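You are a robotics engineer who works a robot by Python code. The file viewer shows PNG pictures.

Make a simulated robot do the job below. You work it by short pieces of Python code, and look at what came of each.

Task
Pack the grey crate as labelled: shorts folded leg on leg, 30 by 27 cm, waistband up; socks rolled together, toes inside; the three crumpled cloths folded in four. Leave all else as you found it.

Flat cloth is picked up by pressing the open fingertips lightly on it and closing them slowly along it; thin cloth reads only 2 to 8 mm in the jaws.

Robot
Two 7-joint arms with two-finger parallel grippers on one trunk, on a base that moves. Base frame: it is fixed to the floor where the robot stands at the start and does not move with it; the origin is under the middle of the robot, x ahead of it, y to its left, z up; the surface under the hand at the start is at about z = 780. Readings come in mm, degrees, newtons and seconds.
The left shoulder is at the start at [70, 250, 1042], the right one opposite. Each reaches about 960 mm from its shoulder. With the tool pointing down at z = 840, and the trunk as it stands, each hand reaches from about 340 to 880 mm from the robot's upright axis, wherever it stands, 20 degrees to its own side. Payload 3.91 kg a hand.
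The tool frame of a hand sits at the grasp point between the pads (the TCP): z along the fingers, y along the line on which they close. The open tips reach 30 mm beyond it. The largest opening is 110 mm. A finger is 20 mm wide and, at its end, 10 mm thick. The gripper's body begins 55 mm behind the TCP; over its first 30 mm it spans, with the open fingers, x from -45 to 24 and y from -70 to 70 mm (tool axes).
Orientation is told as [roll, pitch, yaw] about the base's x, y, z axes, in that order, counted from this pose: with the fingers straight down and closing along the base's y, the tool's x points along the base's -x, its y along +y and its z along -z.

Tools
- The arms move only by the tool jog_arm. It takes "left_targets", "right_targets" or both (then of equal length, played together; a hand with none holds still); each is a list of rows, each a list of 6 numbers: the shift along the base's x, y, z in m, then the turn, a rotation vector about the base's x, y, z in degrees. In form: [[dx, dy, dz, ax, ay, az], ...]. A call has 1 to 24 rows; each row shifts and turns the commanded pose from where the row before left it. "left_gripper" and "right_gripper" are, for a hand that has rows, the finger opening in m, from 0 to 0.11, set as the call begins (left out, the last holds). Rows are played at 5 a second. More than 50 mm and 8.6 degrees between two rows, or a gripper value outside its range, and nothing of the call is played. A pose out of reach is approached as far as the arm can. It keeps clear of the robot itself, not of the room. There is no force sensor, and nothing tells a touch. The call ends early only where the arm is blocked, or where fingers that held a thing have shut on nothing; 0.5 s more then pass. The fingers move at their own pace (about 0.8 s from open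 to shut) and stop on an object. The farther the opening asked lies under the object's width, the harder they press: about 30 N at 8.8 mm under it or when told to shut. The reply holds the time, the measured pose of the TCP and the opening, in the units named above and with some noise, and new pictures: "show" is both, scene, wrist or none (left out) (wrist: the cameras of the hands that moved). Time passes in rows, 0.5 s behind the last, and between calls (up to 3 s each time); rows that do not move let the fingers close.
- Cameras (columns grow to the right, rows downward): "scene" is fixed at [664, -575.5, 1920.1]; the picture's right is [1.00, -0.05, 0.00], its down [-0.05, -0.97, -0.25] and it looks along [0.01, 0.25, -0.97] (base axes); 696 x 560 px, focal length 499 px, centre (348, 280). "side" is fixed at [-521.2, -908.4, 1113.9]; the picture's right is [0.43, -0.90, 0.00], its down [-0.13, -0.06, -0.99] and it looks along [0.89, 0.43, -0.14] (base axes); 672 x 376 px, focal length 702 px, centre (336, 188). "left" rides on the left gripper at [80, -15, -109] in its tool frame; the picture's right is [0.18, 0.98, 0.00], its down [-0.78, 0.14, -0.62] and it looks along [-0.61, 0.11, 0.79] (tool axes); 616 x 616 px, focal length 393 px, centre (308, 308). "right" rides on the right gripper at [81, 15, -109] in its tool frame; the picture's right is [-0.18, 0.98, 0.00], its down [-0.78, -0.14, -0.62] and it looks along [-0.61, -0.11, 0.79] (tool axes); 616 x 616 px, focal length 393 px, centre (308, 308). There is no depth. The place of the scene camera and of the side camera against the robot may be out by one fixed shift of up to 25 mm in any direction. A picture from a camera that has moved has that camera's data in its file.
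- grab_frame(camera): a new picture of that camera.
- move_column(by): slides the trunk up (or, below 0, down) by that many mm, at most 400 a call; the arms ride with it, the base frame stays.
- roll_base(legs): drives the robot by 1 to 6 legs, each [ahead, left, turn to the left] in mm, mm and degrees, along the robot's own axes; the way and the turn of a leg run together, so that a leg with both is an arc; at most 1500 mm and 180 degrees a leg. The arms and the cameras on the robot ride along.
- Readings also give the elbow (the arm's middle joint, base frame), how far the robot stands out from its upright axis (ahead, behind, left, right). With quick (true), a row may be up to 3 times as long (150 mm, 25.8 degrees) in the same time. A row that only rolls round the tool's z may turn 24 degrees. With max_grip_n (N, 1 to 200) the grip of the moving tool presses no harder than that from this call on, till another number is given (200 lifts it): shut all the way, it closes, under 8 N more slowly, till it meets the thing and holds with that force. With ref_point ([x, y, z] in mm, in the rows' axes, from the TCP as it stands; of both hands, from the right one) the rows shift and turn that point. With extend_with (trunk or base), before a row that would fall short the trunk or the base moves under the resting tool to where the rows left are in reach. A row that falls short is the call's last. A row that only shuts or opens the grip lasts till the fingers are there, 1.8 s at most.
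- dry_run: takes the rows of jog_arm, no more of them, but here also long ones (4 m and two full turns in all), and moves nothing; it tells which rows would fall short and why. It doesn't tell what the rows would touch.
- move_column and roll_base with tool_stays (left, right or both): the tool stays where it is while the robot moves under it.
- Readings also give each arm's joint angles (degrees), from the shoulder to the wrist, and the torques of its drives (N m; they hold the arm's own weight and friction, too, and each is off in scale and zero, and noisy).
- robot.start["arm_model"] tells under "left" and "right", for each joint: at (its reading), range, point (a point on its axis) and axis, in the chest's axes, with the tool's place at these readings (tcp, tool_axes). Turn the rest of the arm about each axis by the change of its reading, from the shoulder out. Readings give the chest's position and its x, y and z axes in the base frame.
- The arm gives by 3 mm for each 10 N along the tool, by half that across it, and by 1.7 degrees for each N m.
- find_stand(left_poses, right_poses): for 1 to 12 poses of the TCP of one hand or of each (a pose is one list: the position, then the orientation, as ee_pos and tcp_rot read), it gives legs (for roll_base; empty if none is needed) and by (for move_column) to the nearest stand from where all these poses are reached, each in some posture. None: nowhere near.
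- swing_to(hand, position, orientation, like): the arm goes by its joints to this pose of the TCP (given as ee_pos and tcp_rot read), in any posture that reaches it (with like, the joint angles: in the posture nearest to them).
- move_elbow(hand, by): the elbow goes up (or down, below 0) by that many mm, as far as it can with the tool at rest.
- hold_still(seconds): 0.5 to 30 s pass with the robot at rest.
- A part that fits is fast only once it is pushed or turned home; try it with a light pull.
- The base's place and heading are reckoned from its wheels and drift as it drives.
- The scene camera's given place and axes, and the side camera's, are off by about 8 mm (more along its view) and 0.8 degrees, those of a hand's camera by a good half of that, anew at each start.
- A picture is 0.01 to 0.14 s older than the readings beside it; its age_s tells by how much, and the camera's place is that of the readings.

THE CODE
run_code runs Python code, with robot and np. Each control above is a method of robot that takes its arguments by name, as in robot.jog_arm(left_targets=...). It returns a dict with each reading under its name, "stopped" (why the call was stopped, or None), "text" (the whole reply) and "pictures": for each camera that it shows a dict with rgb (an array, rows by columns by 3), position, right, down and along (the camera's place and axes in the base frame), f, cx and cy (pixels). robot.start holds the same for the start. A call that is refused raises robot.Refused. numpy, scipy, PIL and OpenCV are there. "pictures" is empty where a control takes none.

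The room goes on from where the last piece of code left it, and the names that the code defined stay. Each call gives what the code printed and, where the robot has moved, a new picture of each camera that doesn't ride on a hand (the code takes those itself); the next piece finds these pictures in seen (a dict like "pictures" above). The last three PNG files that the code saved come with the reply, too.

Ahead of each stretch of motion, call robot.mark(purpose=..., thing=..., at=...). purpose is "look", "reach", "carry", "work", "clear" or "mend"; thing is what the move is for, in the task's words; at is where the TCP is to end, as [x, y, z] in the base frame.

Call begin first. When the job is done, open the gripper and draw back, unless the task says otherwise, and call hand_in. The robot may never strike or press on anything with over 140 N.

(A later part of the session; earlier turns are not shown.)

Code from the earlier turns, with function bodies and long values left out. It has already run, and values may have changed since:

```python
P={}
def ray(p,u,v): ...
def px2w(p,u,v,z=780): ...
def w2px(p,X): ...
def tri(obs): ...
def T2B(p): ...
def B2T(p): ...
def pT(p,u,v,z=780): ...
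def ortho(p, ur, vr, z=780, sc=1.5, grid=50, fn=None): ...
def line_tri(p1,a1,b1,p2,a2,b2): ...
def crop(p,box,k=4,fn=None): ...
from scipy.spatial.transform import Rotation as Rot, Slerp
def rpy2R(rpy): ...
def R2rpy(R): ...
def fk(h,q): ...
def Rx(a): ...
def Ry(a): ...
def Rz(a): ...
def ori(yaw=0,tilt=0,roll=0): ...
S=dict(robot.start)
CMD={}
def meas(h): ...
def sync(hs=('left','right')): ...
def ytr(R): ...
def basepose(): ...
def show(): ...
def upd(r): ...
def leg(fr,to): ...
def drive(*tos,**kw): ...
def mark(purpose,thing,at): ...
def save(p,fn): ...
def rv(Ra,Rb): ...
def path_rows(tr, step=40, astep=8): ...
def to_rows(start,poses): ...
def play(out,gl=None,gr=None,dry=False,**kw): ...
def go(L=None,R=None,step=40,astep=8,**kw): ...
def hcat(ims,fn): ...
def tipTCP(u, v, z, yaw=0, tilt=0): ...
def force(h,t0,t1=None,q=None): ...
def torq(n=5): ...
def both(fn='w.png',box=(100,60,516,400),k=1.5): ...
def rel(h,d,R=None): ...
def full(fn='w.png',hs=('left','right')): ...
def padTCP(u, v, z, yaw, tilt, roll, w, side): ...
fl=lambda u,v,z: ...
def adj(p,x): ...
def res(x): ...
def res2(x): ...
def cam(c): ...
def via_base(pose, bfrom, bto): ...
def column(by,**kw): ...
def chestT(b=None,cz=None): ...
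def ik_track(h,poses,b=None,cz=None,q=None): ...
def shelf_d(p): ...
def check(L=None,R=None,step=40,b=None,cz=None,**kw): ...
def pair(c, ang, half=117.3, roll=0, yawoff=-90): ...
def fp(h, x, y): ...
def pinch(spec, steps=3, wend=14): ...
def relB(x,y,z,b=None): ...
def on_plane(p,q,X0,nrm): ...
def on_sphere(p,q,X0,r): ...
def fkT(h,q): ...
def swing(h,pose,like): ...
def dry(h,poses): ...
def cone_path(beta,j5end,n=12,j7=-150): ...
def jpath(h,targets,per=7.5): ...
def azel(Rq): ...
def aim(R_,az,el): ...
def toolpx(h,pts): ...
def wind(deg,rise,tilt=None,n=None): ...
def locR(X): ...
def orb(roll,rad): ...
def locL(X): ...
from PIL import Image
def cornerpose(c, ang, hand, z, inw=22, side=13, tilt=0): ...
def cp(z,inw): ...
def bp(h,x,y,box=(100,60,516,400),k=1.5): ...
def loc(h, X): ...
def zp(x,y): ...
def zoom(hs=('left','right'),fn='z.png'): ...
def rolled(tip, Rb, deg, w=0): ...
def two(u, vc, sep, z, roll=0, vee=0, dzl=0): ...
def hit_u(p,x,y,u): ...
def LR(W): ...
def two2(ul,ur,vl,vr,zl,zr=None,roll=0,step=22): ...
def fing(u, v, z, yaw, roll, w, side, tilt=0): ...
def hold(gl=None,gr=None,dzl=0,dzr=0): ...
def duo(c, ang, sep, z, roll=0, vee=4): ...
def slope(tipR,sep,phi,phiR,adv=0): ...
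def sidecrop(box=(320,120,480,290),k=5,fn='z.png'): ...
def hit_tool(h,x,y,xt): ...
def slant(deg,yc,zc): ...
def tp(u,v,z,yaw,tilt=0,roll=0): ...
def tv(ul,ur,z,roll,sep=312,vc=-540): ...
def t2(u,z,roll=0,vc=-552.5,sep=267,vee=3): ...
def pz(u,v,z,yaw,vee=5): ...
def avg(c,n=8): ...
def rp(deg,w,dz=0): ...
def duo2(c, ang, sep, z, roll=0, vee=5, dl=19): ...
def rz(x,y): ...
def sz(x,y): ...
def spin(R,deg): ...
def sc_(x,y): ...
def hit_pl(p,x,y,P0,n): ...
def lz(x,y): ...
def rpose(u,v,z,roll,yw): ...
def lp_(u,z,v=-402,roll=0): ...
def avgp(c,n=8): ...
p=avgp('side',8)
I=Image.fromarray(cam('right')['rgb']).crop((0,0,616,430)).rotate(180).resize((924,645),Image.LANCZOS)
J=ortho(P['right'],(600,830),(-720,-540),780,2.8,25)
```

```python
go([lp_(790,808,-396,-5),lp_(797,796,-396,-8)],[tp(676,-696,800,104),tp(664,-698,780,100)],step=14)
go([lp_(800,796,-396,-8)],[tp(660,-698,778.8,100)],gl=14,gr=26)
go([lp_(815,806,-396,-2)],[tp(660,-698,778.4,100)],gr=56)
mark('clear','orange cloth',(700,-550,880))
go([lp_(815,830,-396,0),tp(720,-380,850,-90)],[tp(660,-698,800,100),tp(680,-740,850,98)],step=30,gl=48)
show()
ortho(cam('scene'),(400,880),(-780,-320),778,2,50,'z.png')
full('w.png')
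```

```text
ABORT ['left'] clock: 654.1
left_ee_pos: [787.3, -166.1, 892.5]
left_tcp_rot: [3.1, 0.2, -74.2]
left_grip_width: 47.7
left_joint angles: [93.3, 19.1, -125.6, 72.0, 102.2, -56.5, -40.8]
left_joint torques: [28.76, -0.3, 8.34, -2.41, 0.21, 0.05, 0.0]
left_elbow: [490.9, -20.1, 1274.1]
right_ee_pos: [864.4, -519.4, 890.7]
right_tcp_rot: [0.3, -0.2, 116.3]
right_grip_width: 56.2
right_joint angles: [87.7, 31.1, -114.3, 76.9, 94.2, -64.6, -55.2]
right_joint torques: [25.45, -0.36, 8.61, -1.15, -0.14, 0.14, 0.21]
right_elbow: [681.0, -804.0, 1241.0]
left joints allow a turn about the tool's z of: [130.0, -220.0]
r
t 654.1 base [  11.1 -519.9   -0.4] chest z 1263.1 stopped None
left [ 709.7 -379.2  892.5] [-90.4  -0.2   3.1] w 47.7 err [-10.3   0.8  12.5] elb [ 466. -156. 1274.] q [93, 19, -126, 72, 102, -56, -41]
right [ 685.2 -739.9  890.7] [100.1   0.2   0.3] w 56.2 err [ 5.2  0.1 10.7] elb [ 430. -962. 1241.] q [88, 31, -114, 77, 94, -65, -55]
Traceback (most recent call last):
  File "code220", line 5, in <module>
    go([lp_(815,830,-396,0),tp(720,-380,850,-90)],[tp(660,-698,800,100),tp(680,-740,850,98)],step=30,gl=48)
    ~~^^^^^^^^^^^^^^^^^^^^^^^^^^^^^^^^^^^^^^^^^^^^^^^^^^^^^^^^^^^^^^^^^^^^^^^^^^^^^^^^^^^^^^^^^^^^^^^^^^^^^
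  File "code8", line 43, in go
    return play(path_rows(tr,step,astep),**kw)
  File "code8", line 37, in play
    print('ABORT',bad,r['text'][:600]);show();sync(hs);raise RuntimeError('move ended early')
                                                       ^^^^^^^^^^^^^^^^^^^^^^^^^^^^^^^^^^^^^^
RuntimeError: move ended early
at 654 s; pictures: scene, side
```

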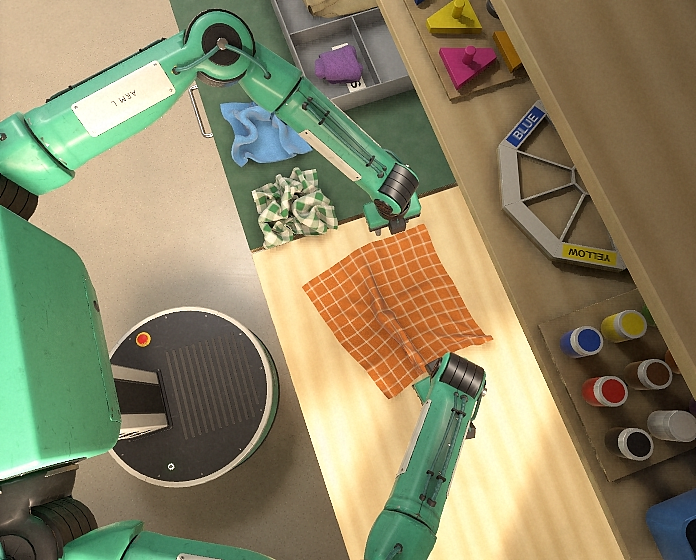

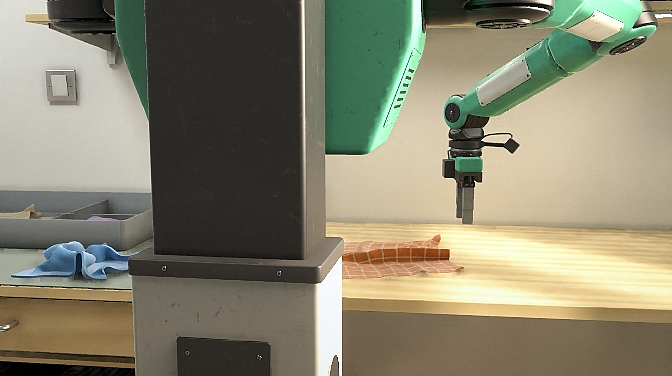

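```python
print(S['text'][600:2500] if 'text' in S else S.keys())
ortho(cam('scene'),(400,880),(-780,-320),778,2,50,'z.png')
full('w.png')
```

```text
ight joints allow a turn about the tool's z of: [230.0, -110.0]
trunk travel left (down, up): [-698.0, 242.0]
robot x, y, heading: [155.7, -496.2, 15.8]
stands out: [750.0, 290.0, 450.0, 530.0]
chest position: [161.1, -494.8, 1263.1]
chest axes: [[0.9618, 0.2737, -0.0045], [-0.2737, 0.9618, 0.0005], [0.0045, 0.0008, 1.0]]
at 654 s; pictures: z.png, w.png
```

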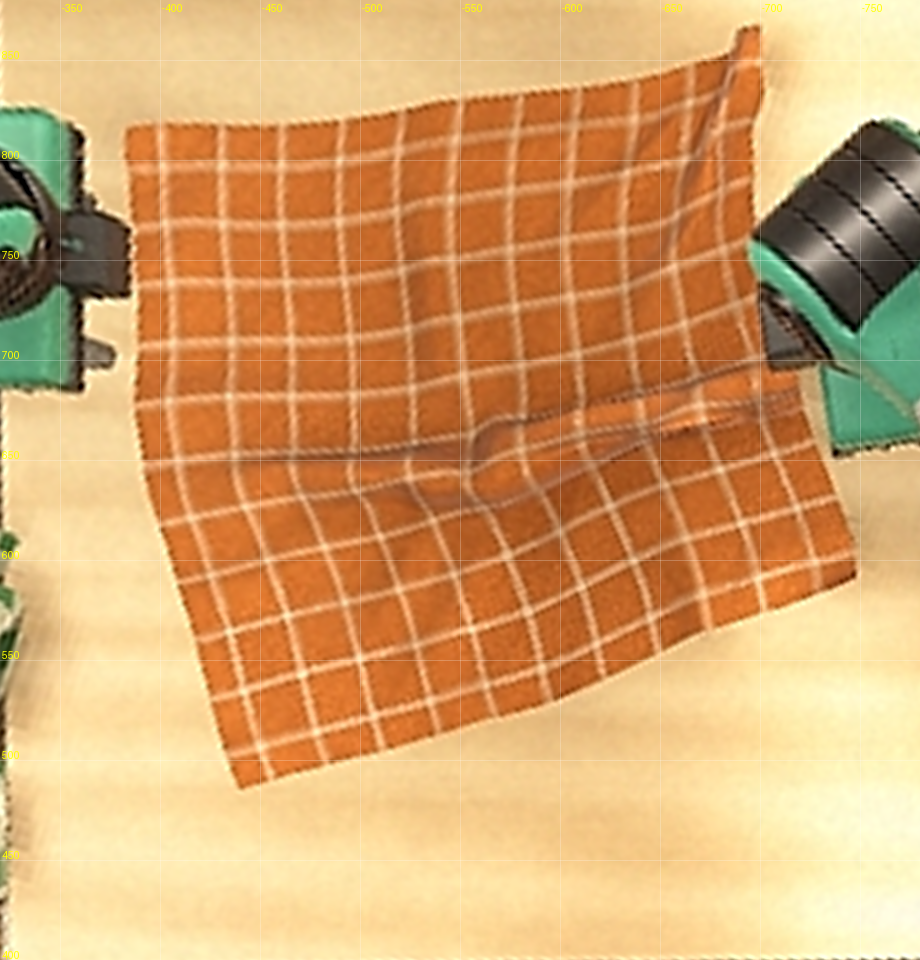

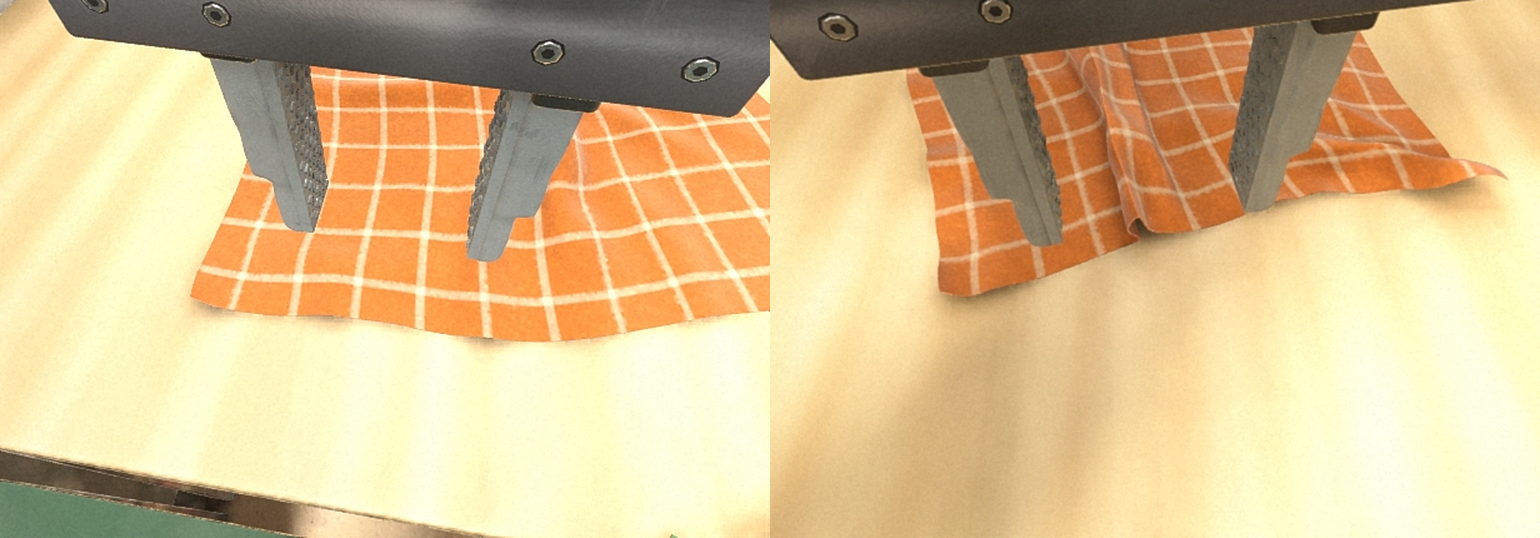

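```python
_play0=play
def play(out,gl=None,gr=None,dry=False,**kw):
    if dry: return _play0(out,dry=True)
    hs=list(out);n=len(out[hs[0]]);r=None
    nc=int(np.ceil(n/24));ed=np.linspace(0,n,nc+1).round().astype(int)
    for a,b in zip(ed[:-1],ed[1:]):
        args={h+'_targets':to_rows(CMD[h],out[h][a:b]) for h in hs}
        if a==0:
            if gl is not None: args['left_gripper']=gl/1000
            if gr is not None: args['right_gripper']=gr/1000
        r=upd(robot.jog_arm(**args,**kw))
        for h in hs: CMD[h]=out[h][b-1]
        bad=[h for h in hs if np.linalg.norm(meas(h)[0]-CMD[h][0])>7 or np.degrees(Rot.from_matrix(meas(h)[1]@CMD[h][1].T).magnitude())>3]
        if r.get('stopped') or bad or 'short' in r['text']:
            print('ABORT',bad,r.get('stopped'),[l for l in r['text'].split('\n') if 'short' in l]);show();sync(hs);raise RuntimeError('move ended early')
    return r
hcat([ortho(P['left'],(480,860),(-560,-350),780,2.4,25),ortho(P['right'],(480,860),(-760,-550),780,2.4,25)],'z.png')
```

```text
at 654 s; pictures: z.png
```

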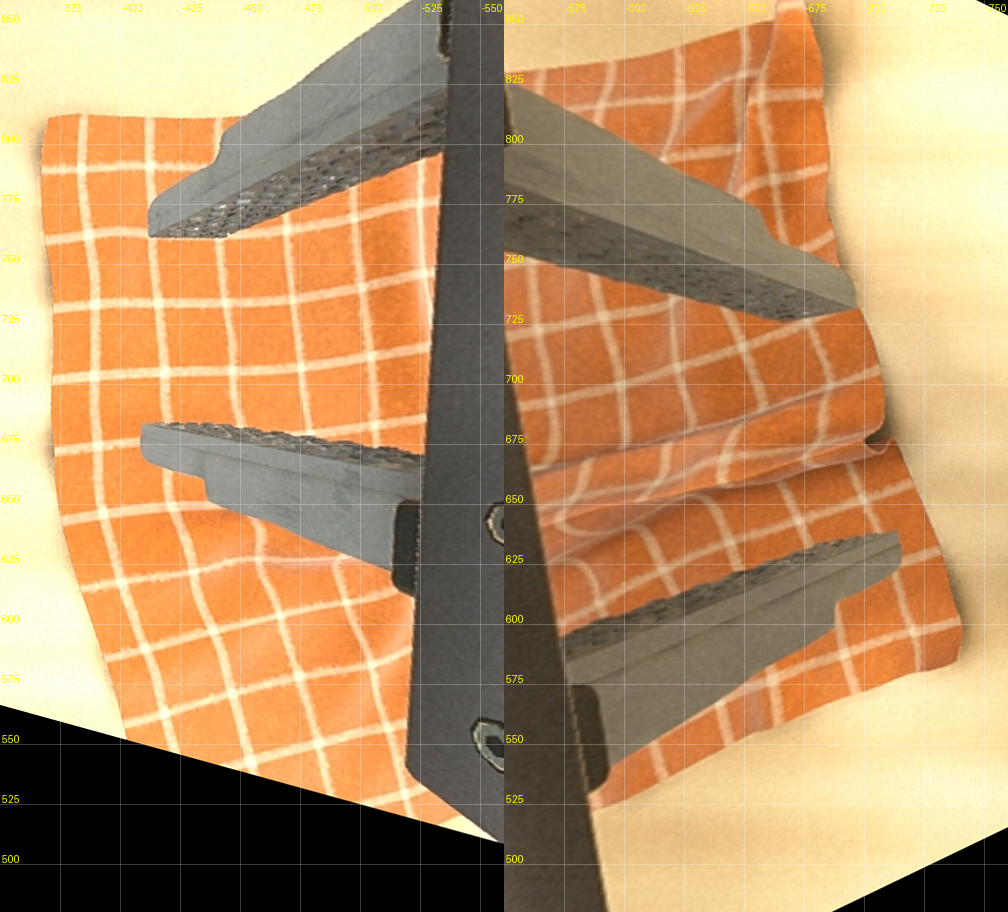

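```python
mark('mend','orange cloth',(671,-675,808))
go([tp(660,-405,820,-85),tp(647,-410,802,-83)],[tp(672,-680,815,103),tp(671,-674,790,104)],step=30,gr=36)
go(None,[tp(671,-674,778.4,104)],step=8)
hold(None,56);hold(None,76)
mark('reach','orange cloth',(712,-668,832))
go(None,[tp(671,-674,795,104),tp(710,-668,803,103)],step=20)
hold(None,48)
show()
full('w.png')
hcat([ortho(P['left'],(480,860),(-560,-350),780,2.4,25),ortho(P['right'],(480,860),(-760,-550),780,2.4,25)],'z.png')
ortho(cam('scene'),(400,880),(-780,-320),778,2,50,'s.png')
```

```text
t 661.3 base [  11.1 -519.9   -0.4] chest z 1263.7 stopped None
left [ 648.  -409.9  830.7] [-82.9  -0.    0. ] w 47.7 err [ 1.   0.1 -1.3] elb [ 467. -162. 1235.] q [88, 18, -125, 78, 96, -55, -24]
right [ 710.5 -667.   832.1] [102.9  -0.2  -0. ] w 48.0 err [ 0.5  1.  -0.9] elb [ 458. -884. 1195.] q [81, 19, -114, 63, 94, -62, -58]
at 661 s; pictures: scene, side, w.png, z.png, s.png
```

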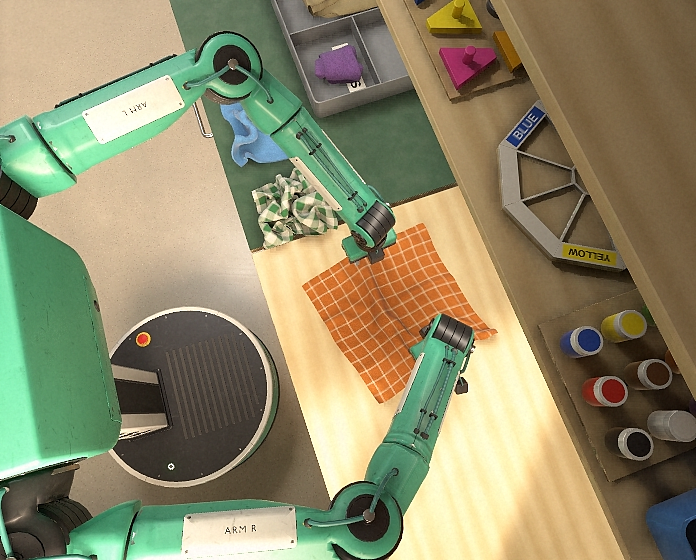

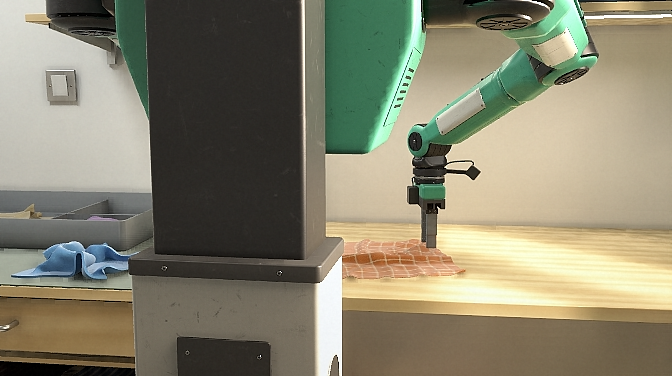

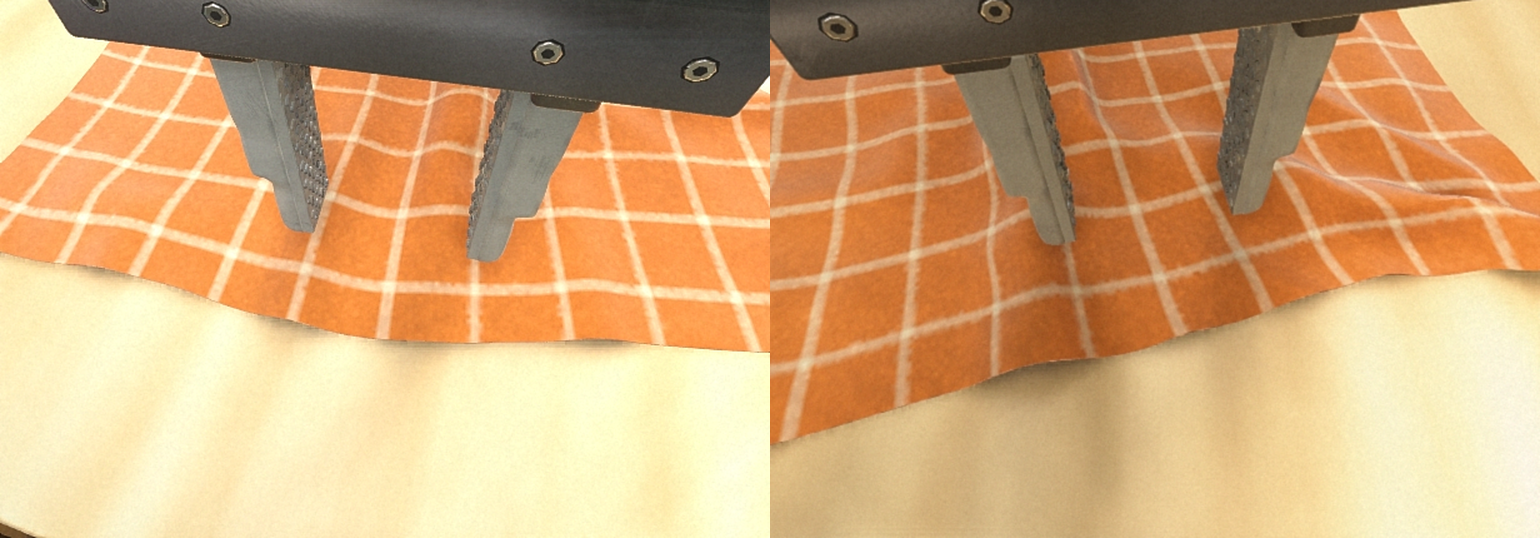

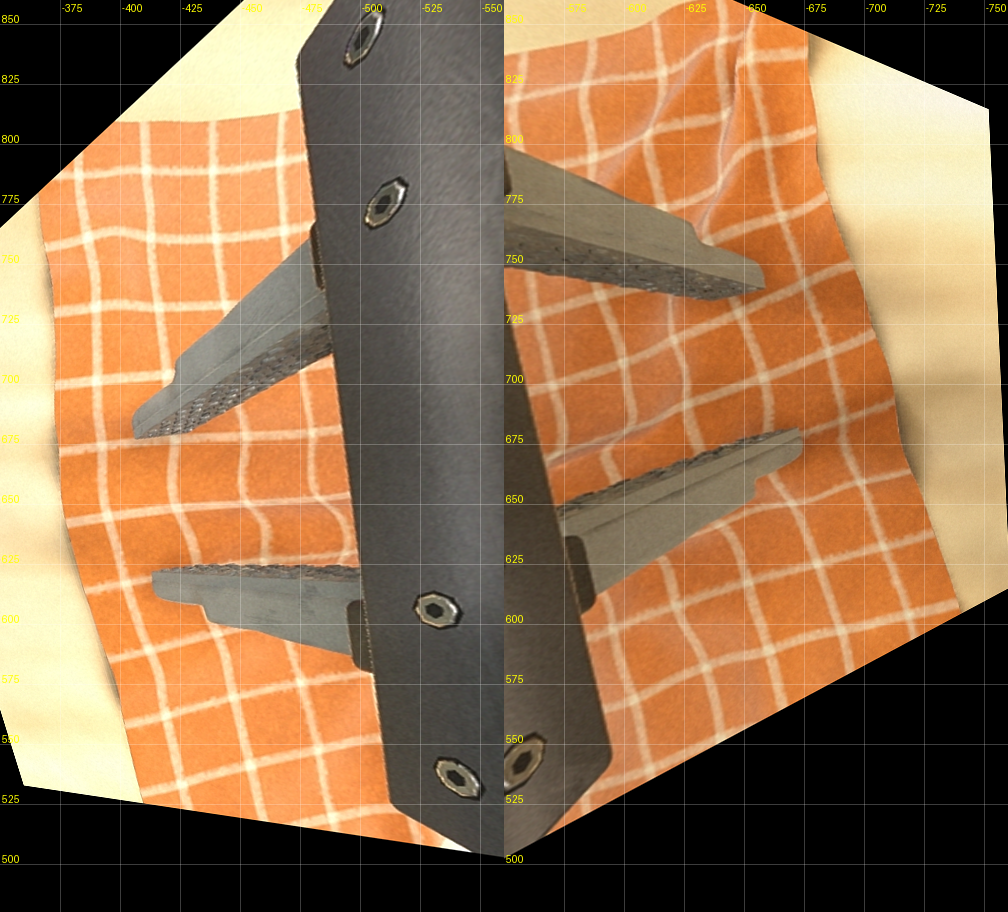

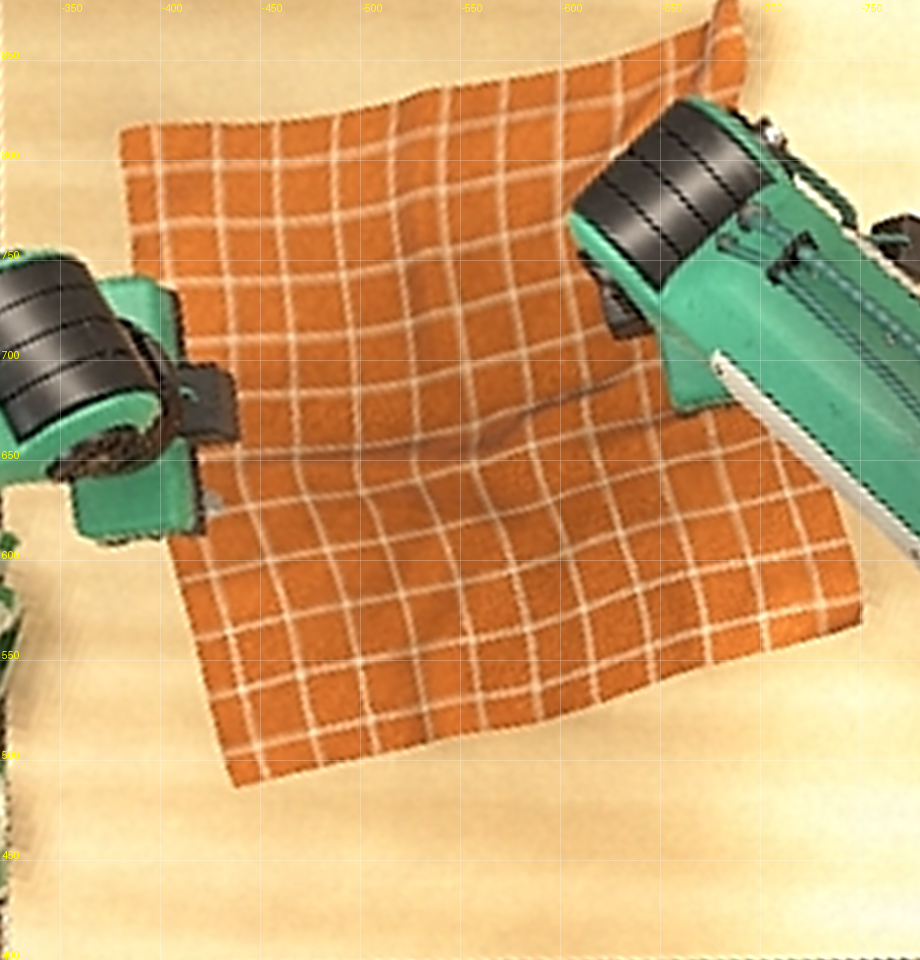

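```python
mark('reach','orange cloth',(677,-540,808))
PL=(646.3,-410,777.2,-82);PR=(707.5,-668,778.2,108)
go([tp(PL[0],PL[1],786,PL[3]),tp(*PL)+(8,)],[tp(PR[0],PR[1],786,PR[3]),tp(*PR)+(8,)],step=15)
both('s.png')
hold(36,36)
both('z.png')
show()
```

```text
t 663.4 base [  11.1 -519.9   -0.4] chest z 1263.4 stopped None
left [ 648.2 -411.2  808.5] [-82.1  -0.1  -0.1] w 34.7 err [ 1.9 -1.2  1.3] elb [ 468. -168. 1218.] q [85, 17, -125, 75, 95, -54, -24]
right [ 707.4 -667.   808.6] [107.8  -0.3  -0.1] w 36.2 err [-0.1  1.   0.4] elb [ 456. -878. 1179.] q [78, 18, -113, 61, 93, -61, -63]
at 663 s; pictures: scene, side, s.png, z.png
```

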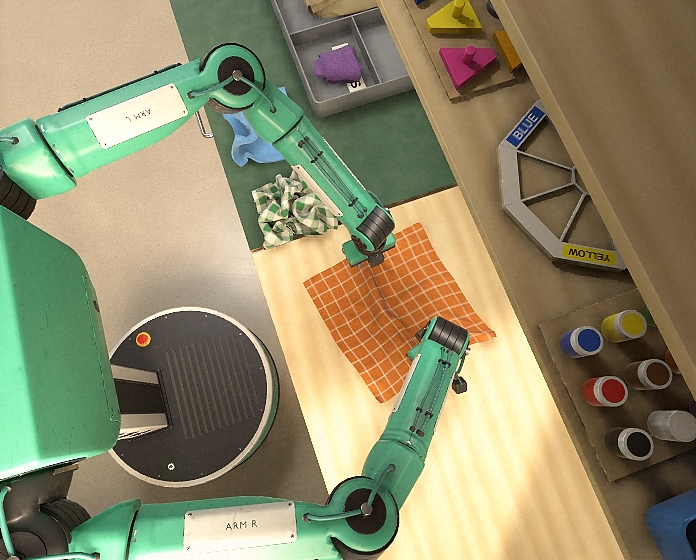

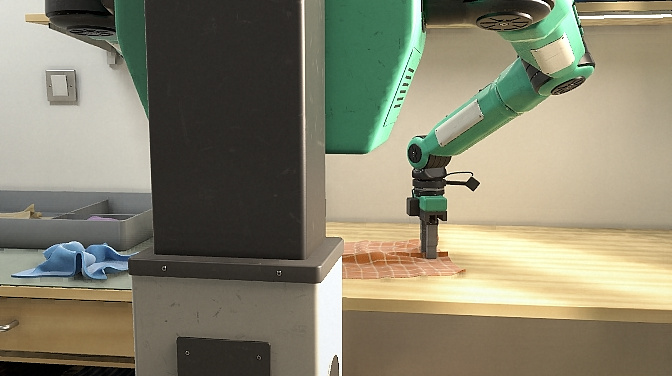

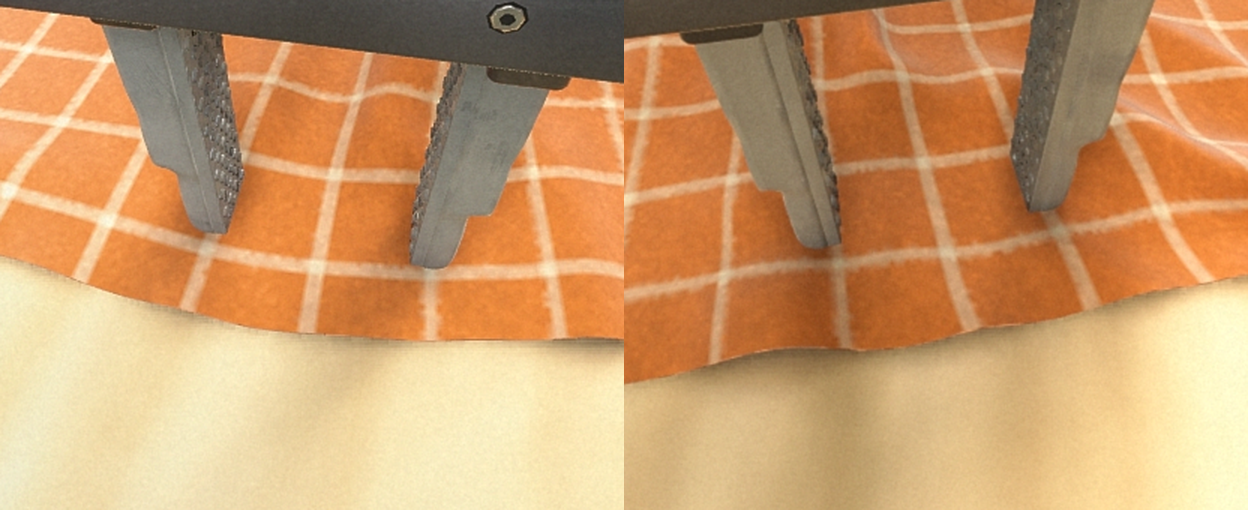

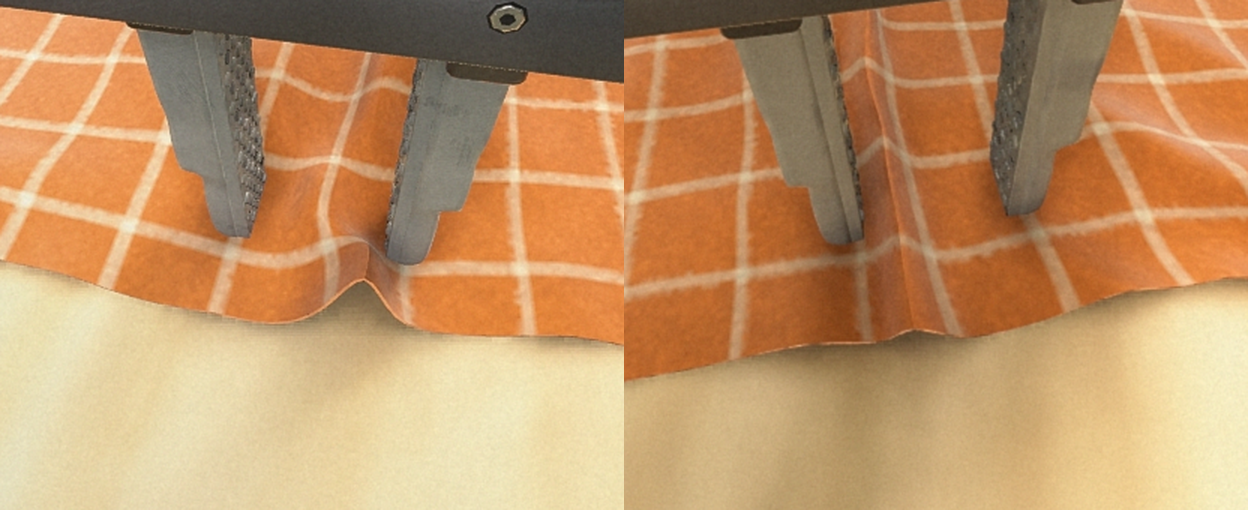

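```python
hold(24,24,0,-0.7)
both('z.png')
zoom(fn='w.png')
show()
```

```text
t 668.6 base [  11.1 -519.9   -0.4] chest z 1262.5 stopped None
left [ 647.9 -410.9  808.5] [-82.2  -0.2  -0. ] w 21.8 err [ 1.6 -0.9  1.3] elb [ 468. -170. 1221.] q [86, 17, -126, 75, 96, -53, -24]
right [ 707.6 -667.1  808.5] [107.8  -0.2  -0.1] w 24.2 err [0.1 0.9 1. ] elb [ 457. -877. 1182.] q [79, 18, -115, 61, 94, -60, -64]
at 669 s; pictures: scene, side, z.png, w.png
```

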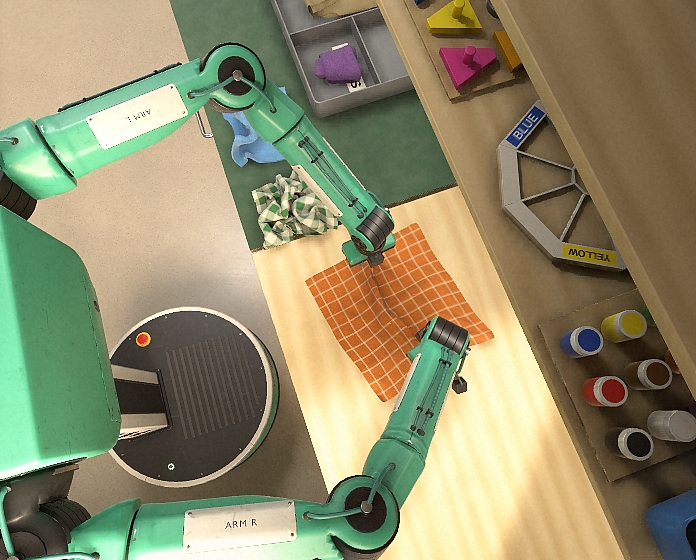

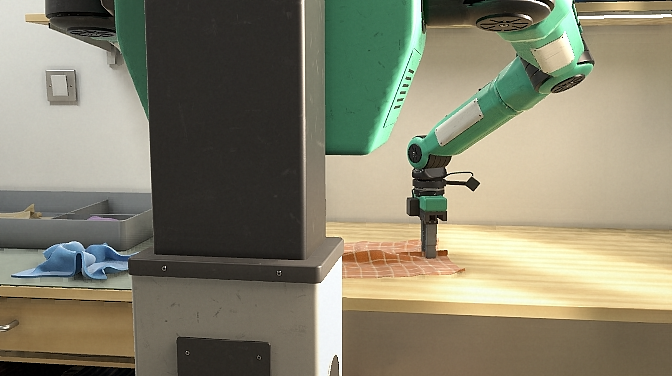

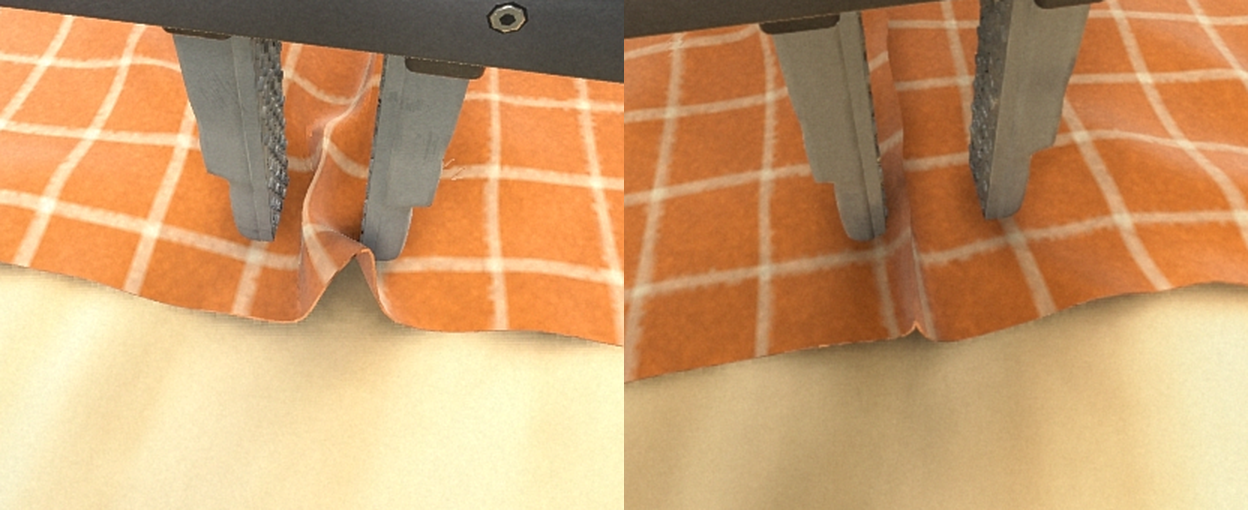

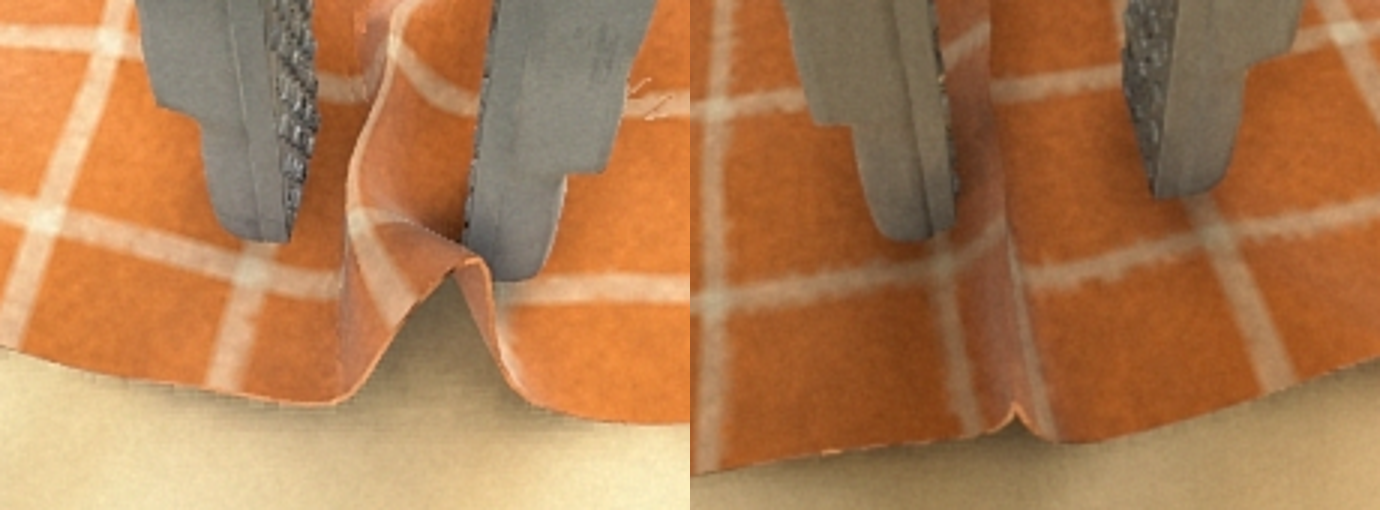

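```python
mark('mend','orange cloth',(540,-580,835))
hold(48,48)
ortho(cam('scene'),(400,880),(-780,-320),778,2,50,'s.png')
cl=(483,-425);cr=(564,-738)
def nearpose(c,ang,hand,z,inw=32,side=13):
    # c: near corner; ang: turn of the cloth's axes there
    e1=Rz(ang)@np.array([1.,0,0]);e2=Rz(ang)@np.array([0,-1. if hand=='left' else 1.,0])
    p=np.array([c[0],c[1],0.])+e1*inw+e2*side
    return tp(p[0],p[1],z,ang+(-90 if hand=='left' else 90))
go([tp(646,-410,805,-82),tp(570,-420,822,-78),nearpose(cl,14,'left',803)],[tp(707,-668,805,108),tp(640,-700,822,106),nearpose(cr,14,'right',803)],step=30,gl=42,gr=42)
show()
hcat([ortho(P_,(440,660),vr,780,3,25) for P_,vr in ((cam('left'),(-560,-380)),(cam('right'),(-780,-600)))],'z.png')
```

```text
t 671.1 base [  11.1 -519.9   -0.4] chest z 1262.7 stopped None
left [ 518.5 -430.4  831.8] [-76.3  -0.2   0.1] w 41.6 err [ 1.3 -0.5 -1.2] elb [ 460. -138. 1245.] q [89, 22, -127, 102, 80, -54, 7]
right [ 591.8 -717.3  832.4] [103.9  -0.3  -0.3] w 41.1 err [-0.1  0.4 -0.6] elb [ 419. -979. 1226.] q [86, 34, -120, 92, 83, -57, -42]
at 671 s; pictures: scene, side, s.png, z.png
```

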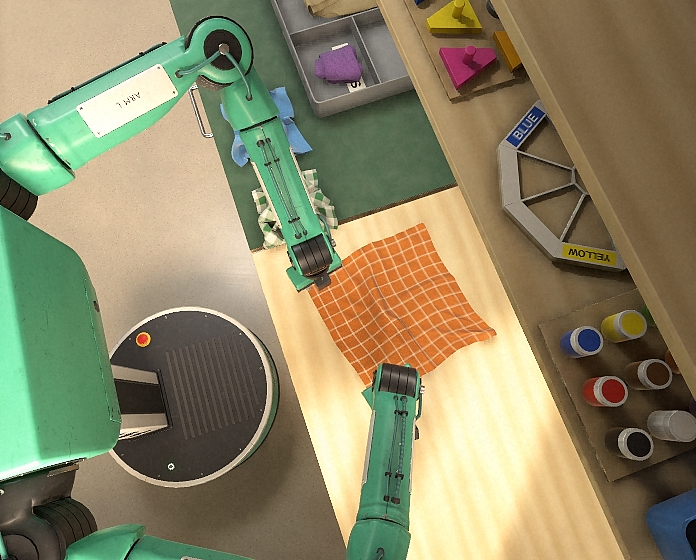

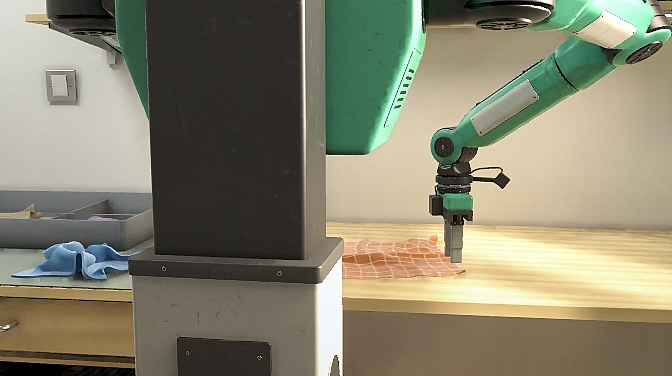

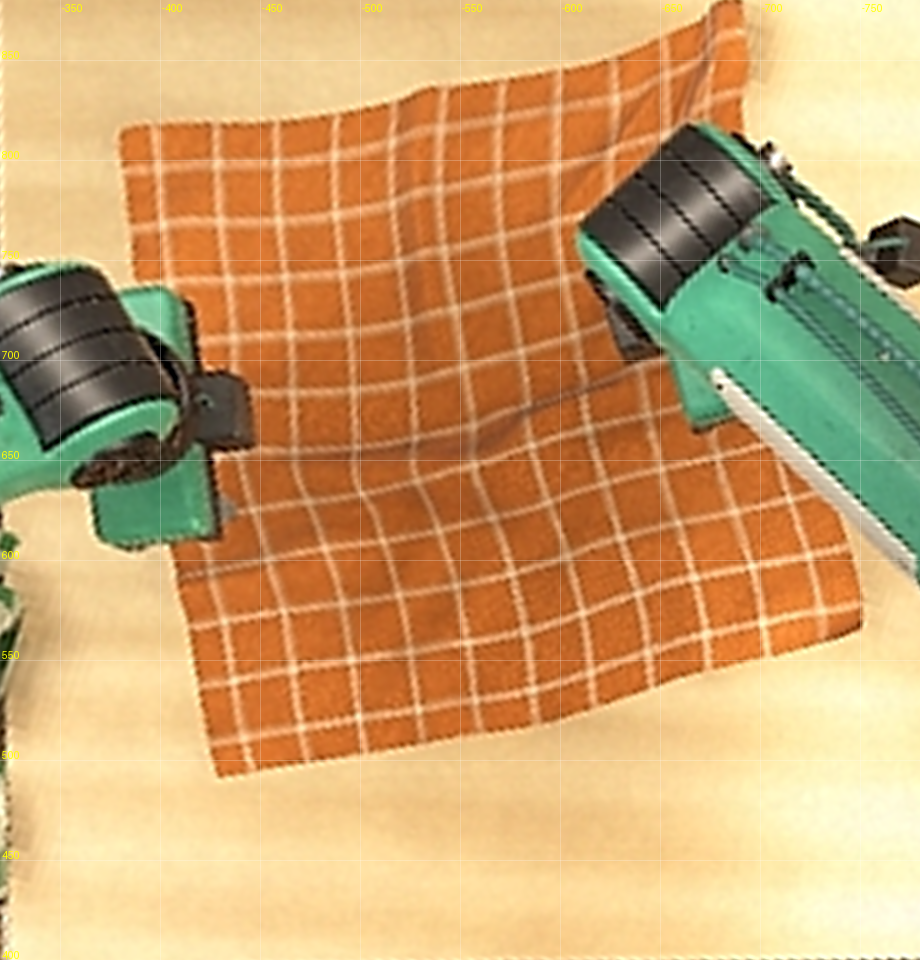

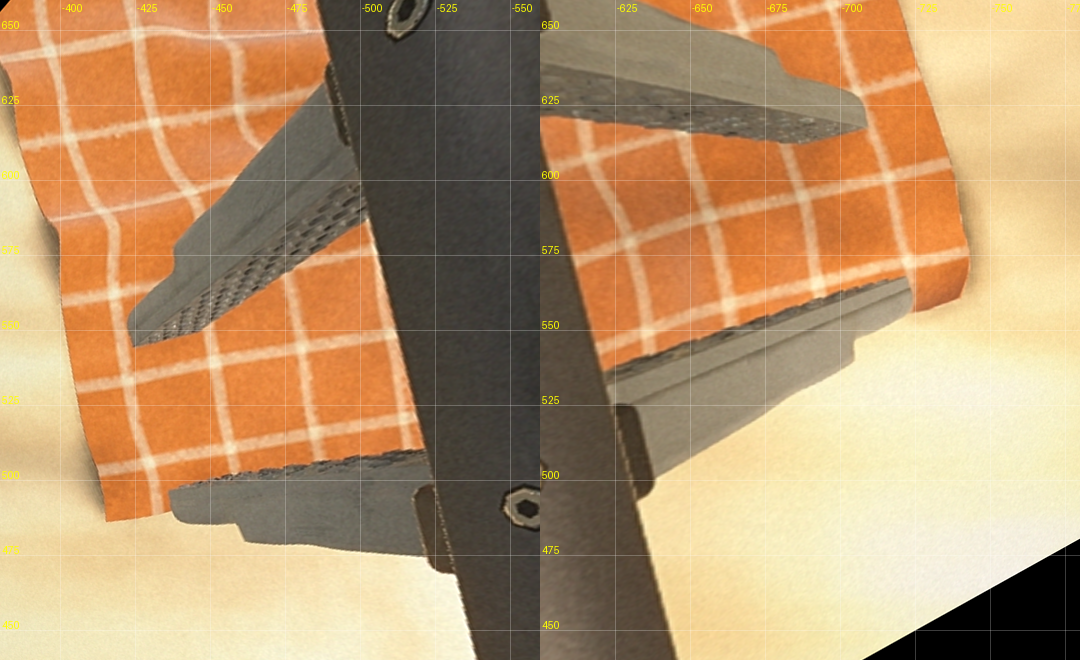

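```python
mark('reach','orange cloth',(555,-573,808))
cl=(486,-415);cr=(561,-741)
go([nearpose(cl,10,'left',786,32,14),nearpose(cl,10,'left',777.0,32,14)+(8,)],[nearpose(cr,13,'right',786,32,15),nearpose(cr,13,'right',777.7,32,15)+(8,)],step=15)
hold(28,28);hold(15,15)
zoom(fn='z.png')
hold(0,0)
show()
both('w.png')
```

```text
t 675.4 base [  11.  -519.9   -0.4] chest z 1262.6 stopped None
left [ 521.1 -424.3  809. ] [-80.2   0.1  -0.2] w 1.9 err [ 1.2 -1.1  2. ] elb [ 454. -129. 1216.] q [84, 23, -124, 99, 77, -55, 1]
right [ 589.2 -718.7  809.2] [103.   -0.   -0.1] w 2.1 err [0.4 0.5 1.5] elb [ 419. -975. 1211.] q [83, 33, -120, 90, 82, -56, -42]
at 675 s; pictures: scene, side, z.png, w.png
```

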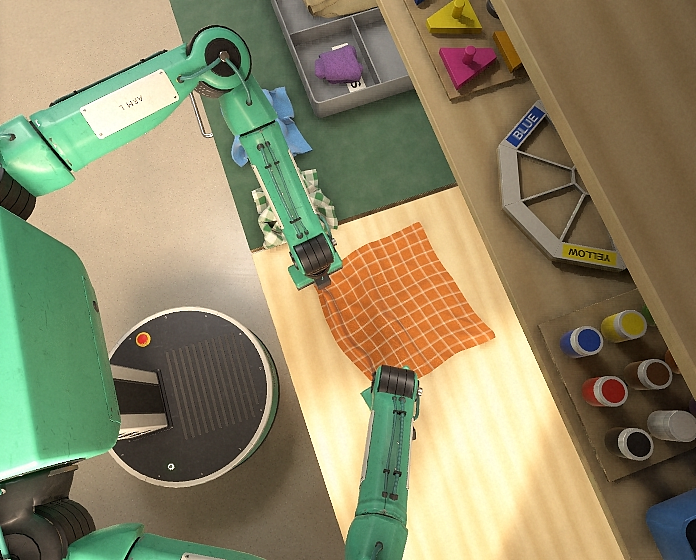

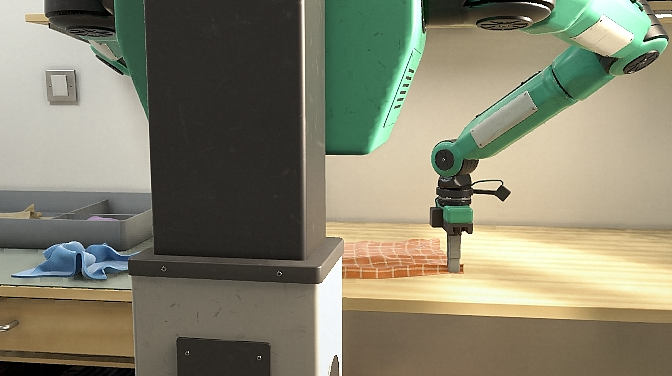

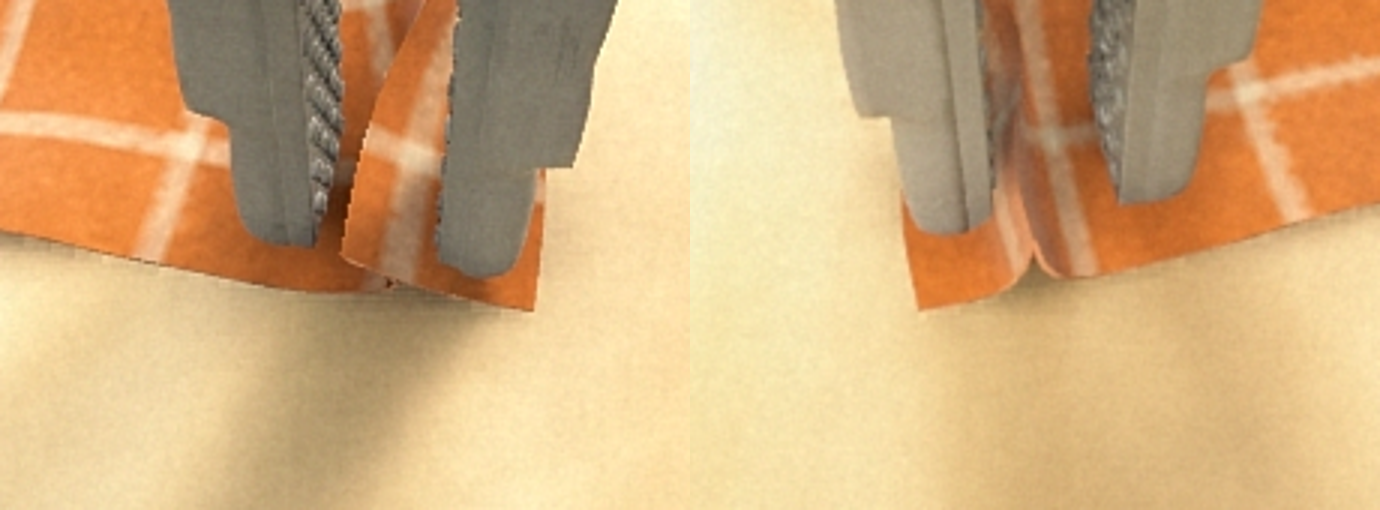

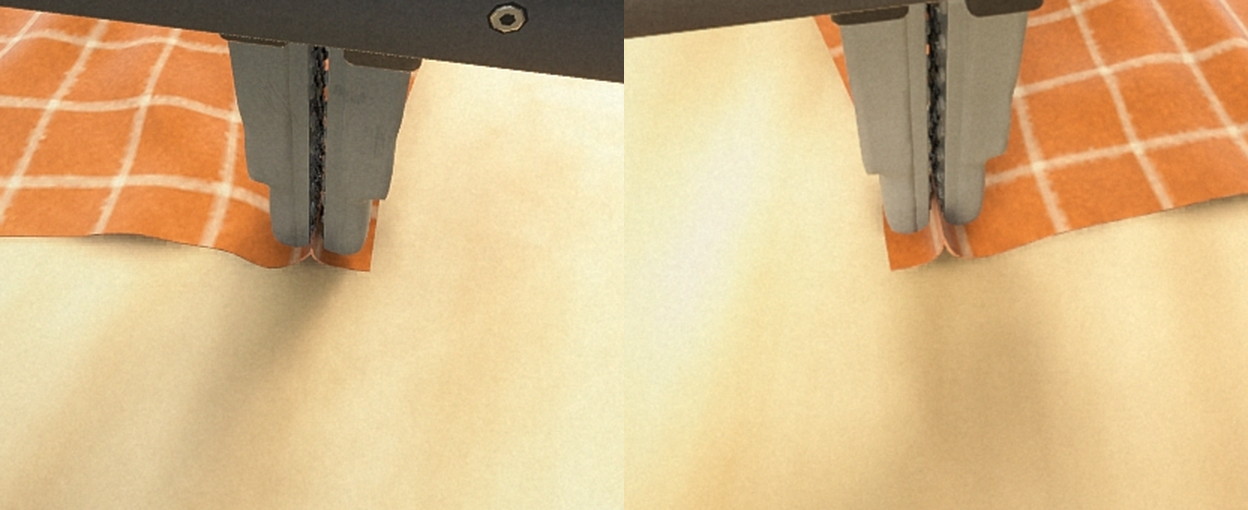

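```python
mark('carry','orange cloth',(374,-550,1052))
W=[duo((562,-570),12,302,860,0,1),duo((560,-562),6,303,1000,0,3),duo((500,-552),0,304,1090,0,3),duo((385,-550),0,304,1085,0,3),duo((374,-550),0,304,1022,0,3)]
t=check(*LR(W),step=35)['text']
if t.startswith('every'):
    go(*LR(W),step=35)
    show()
    full('w.png')
    sidecrop((300,70,520,330),4,'z.png')
```

```text
left n 18 ikerr 0 shelf: elb 290 wr 203 cam 239 | elb vmin -122 zmin 1231 cam zmin 943 end [ 392.  -37. 1364.] | lim [ 54.  48.  24.   6.  59.  40. 157.] q [ 109.   39. -115.  138.   91.  -68.    6.]
right n 18 ikerr 0 shelf: elb 326 wr 170 cam 202 | elb vmin -1073 zmin 1224 cam zmin 944 end [  335. -1069.  1340.] | lim [ 55.  57.  27.   4.  61.  37. 129.] q [ 108.   50. -115.  140.   90.  -72.   -3.]
dry 18 every row is in reach
t 680.2 base [  11.1 -519.9   -0.4] chest z 1261.2 stopped None
left [ 376.1 -396.6 1050.6] [-90.1   3.1  -0.2] w 1.9 err [ 2.1 -0.1 -1.4] elb [ 392.  -36. 1363.] q [110, 39, -114, 138, 91, -68, 6]
right [ 375.3 -703.2 1051.7] [90.   2.6  0. ] w 2.1 err [ 1.3  0.3 -0.3] elb [  336. -1067.  1343.] q [109, 50, -115, 141, 90, -72, -2]
at 682 s; pictures: scene, side, w.png, z.png
```

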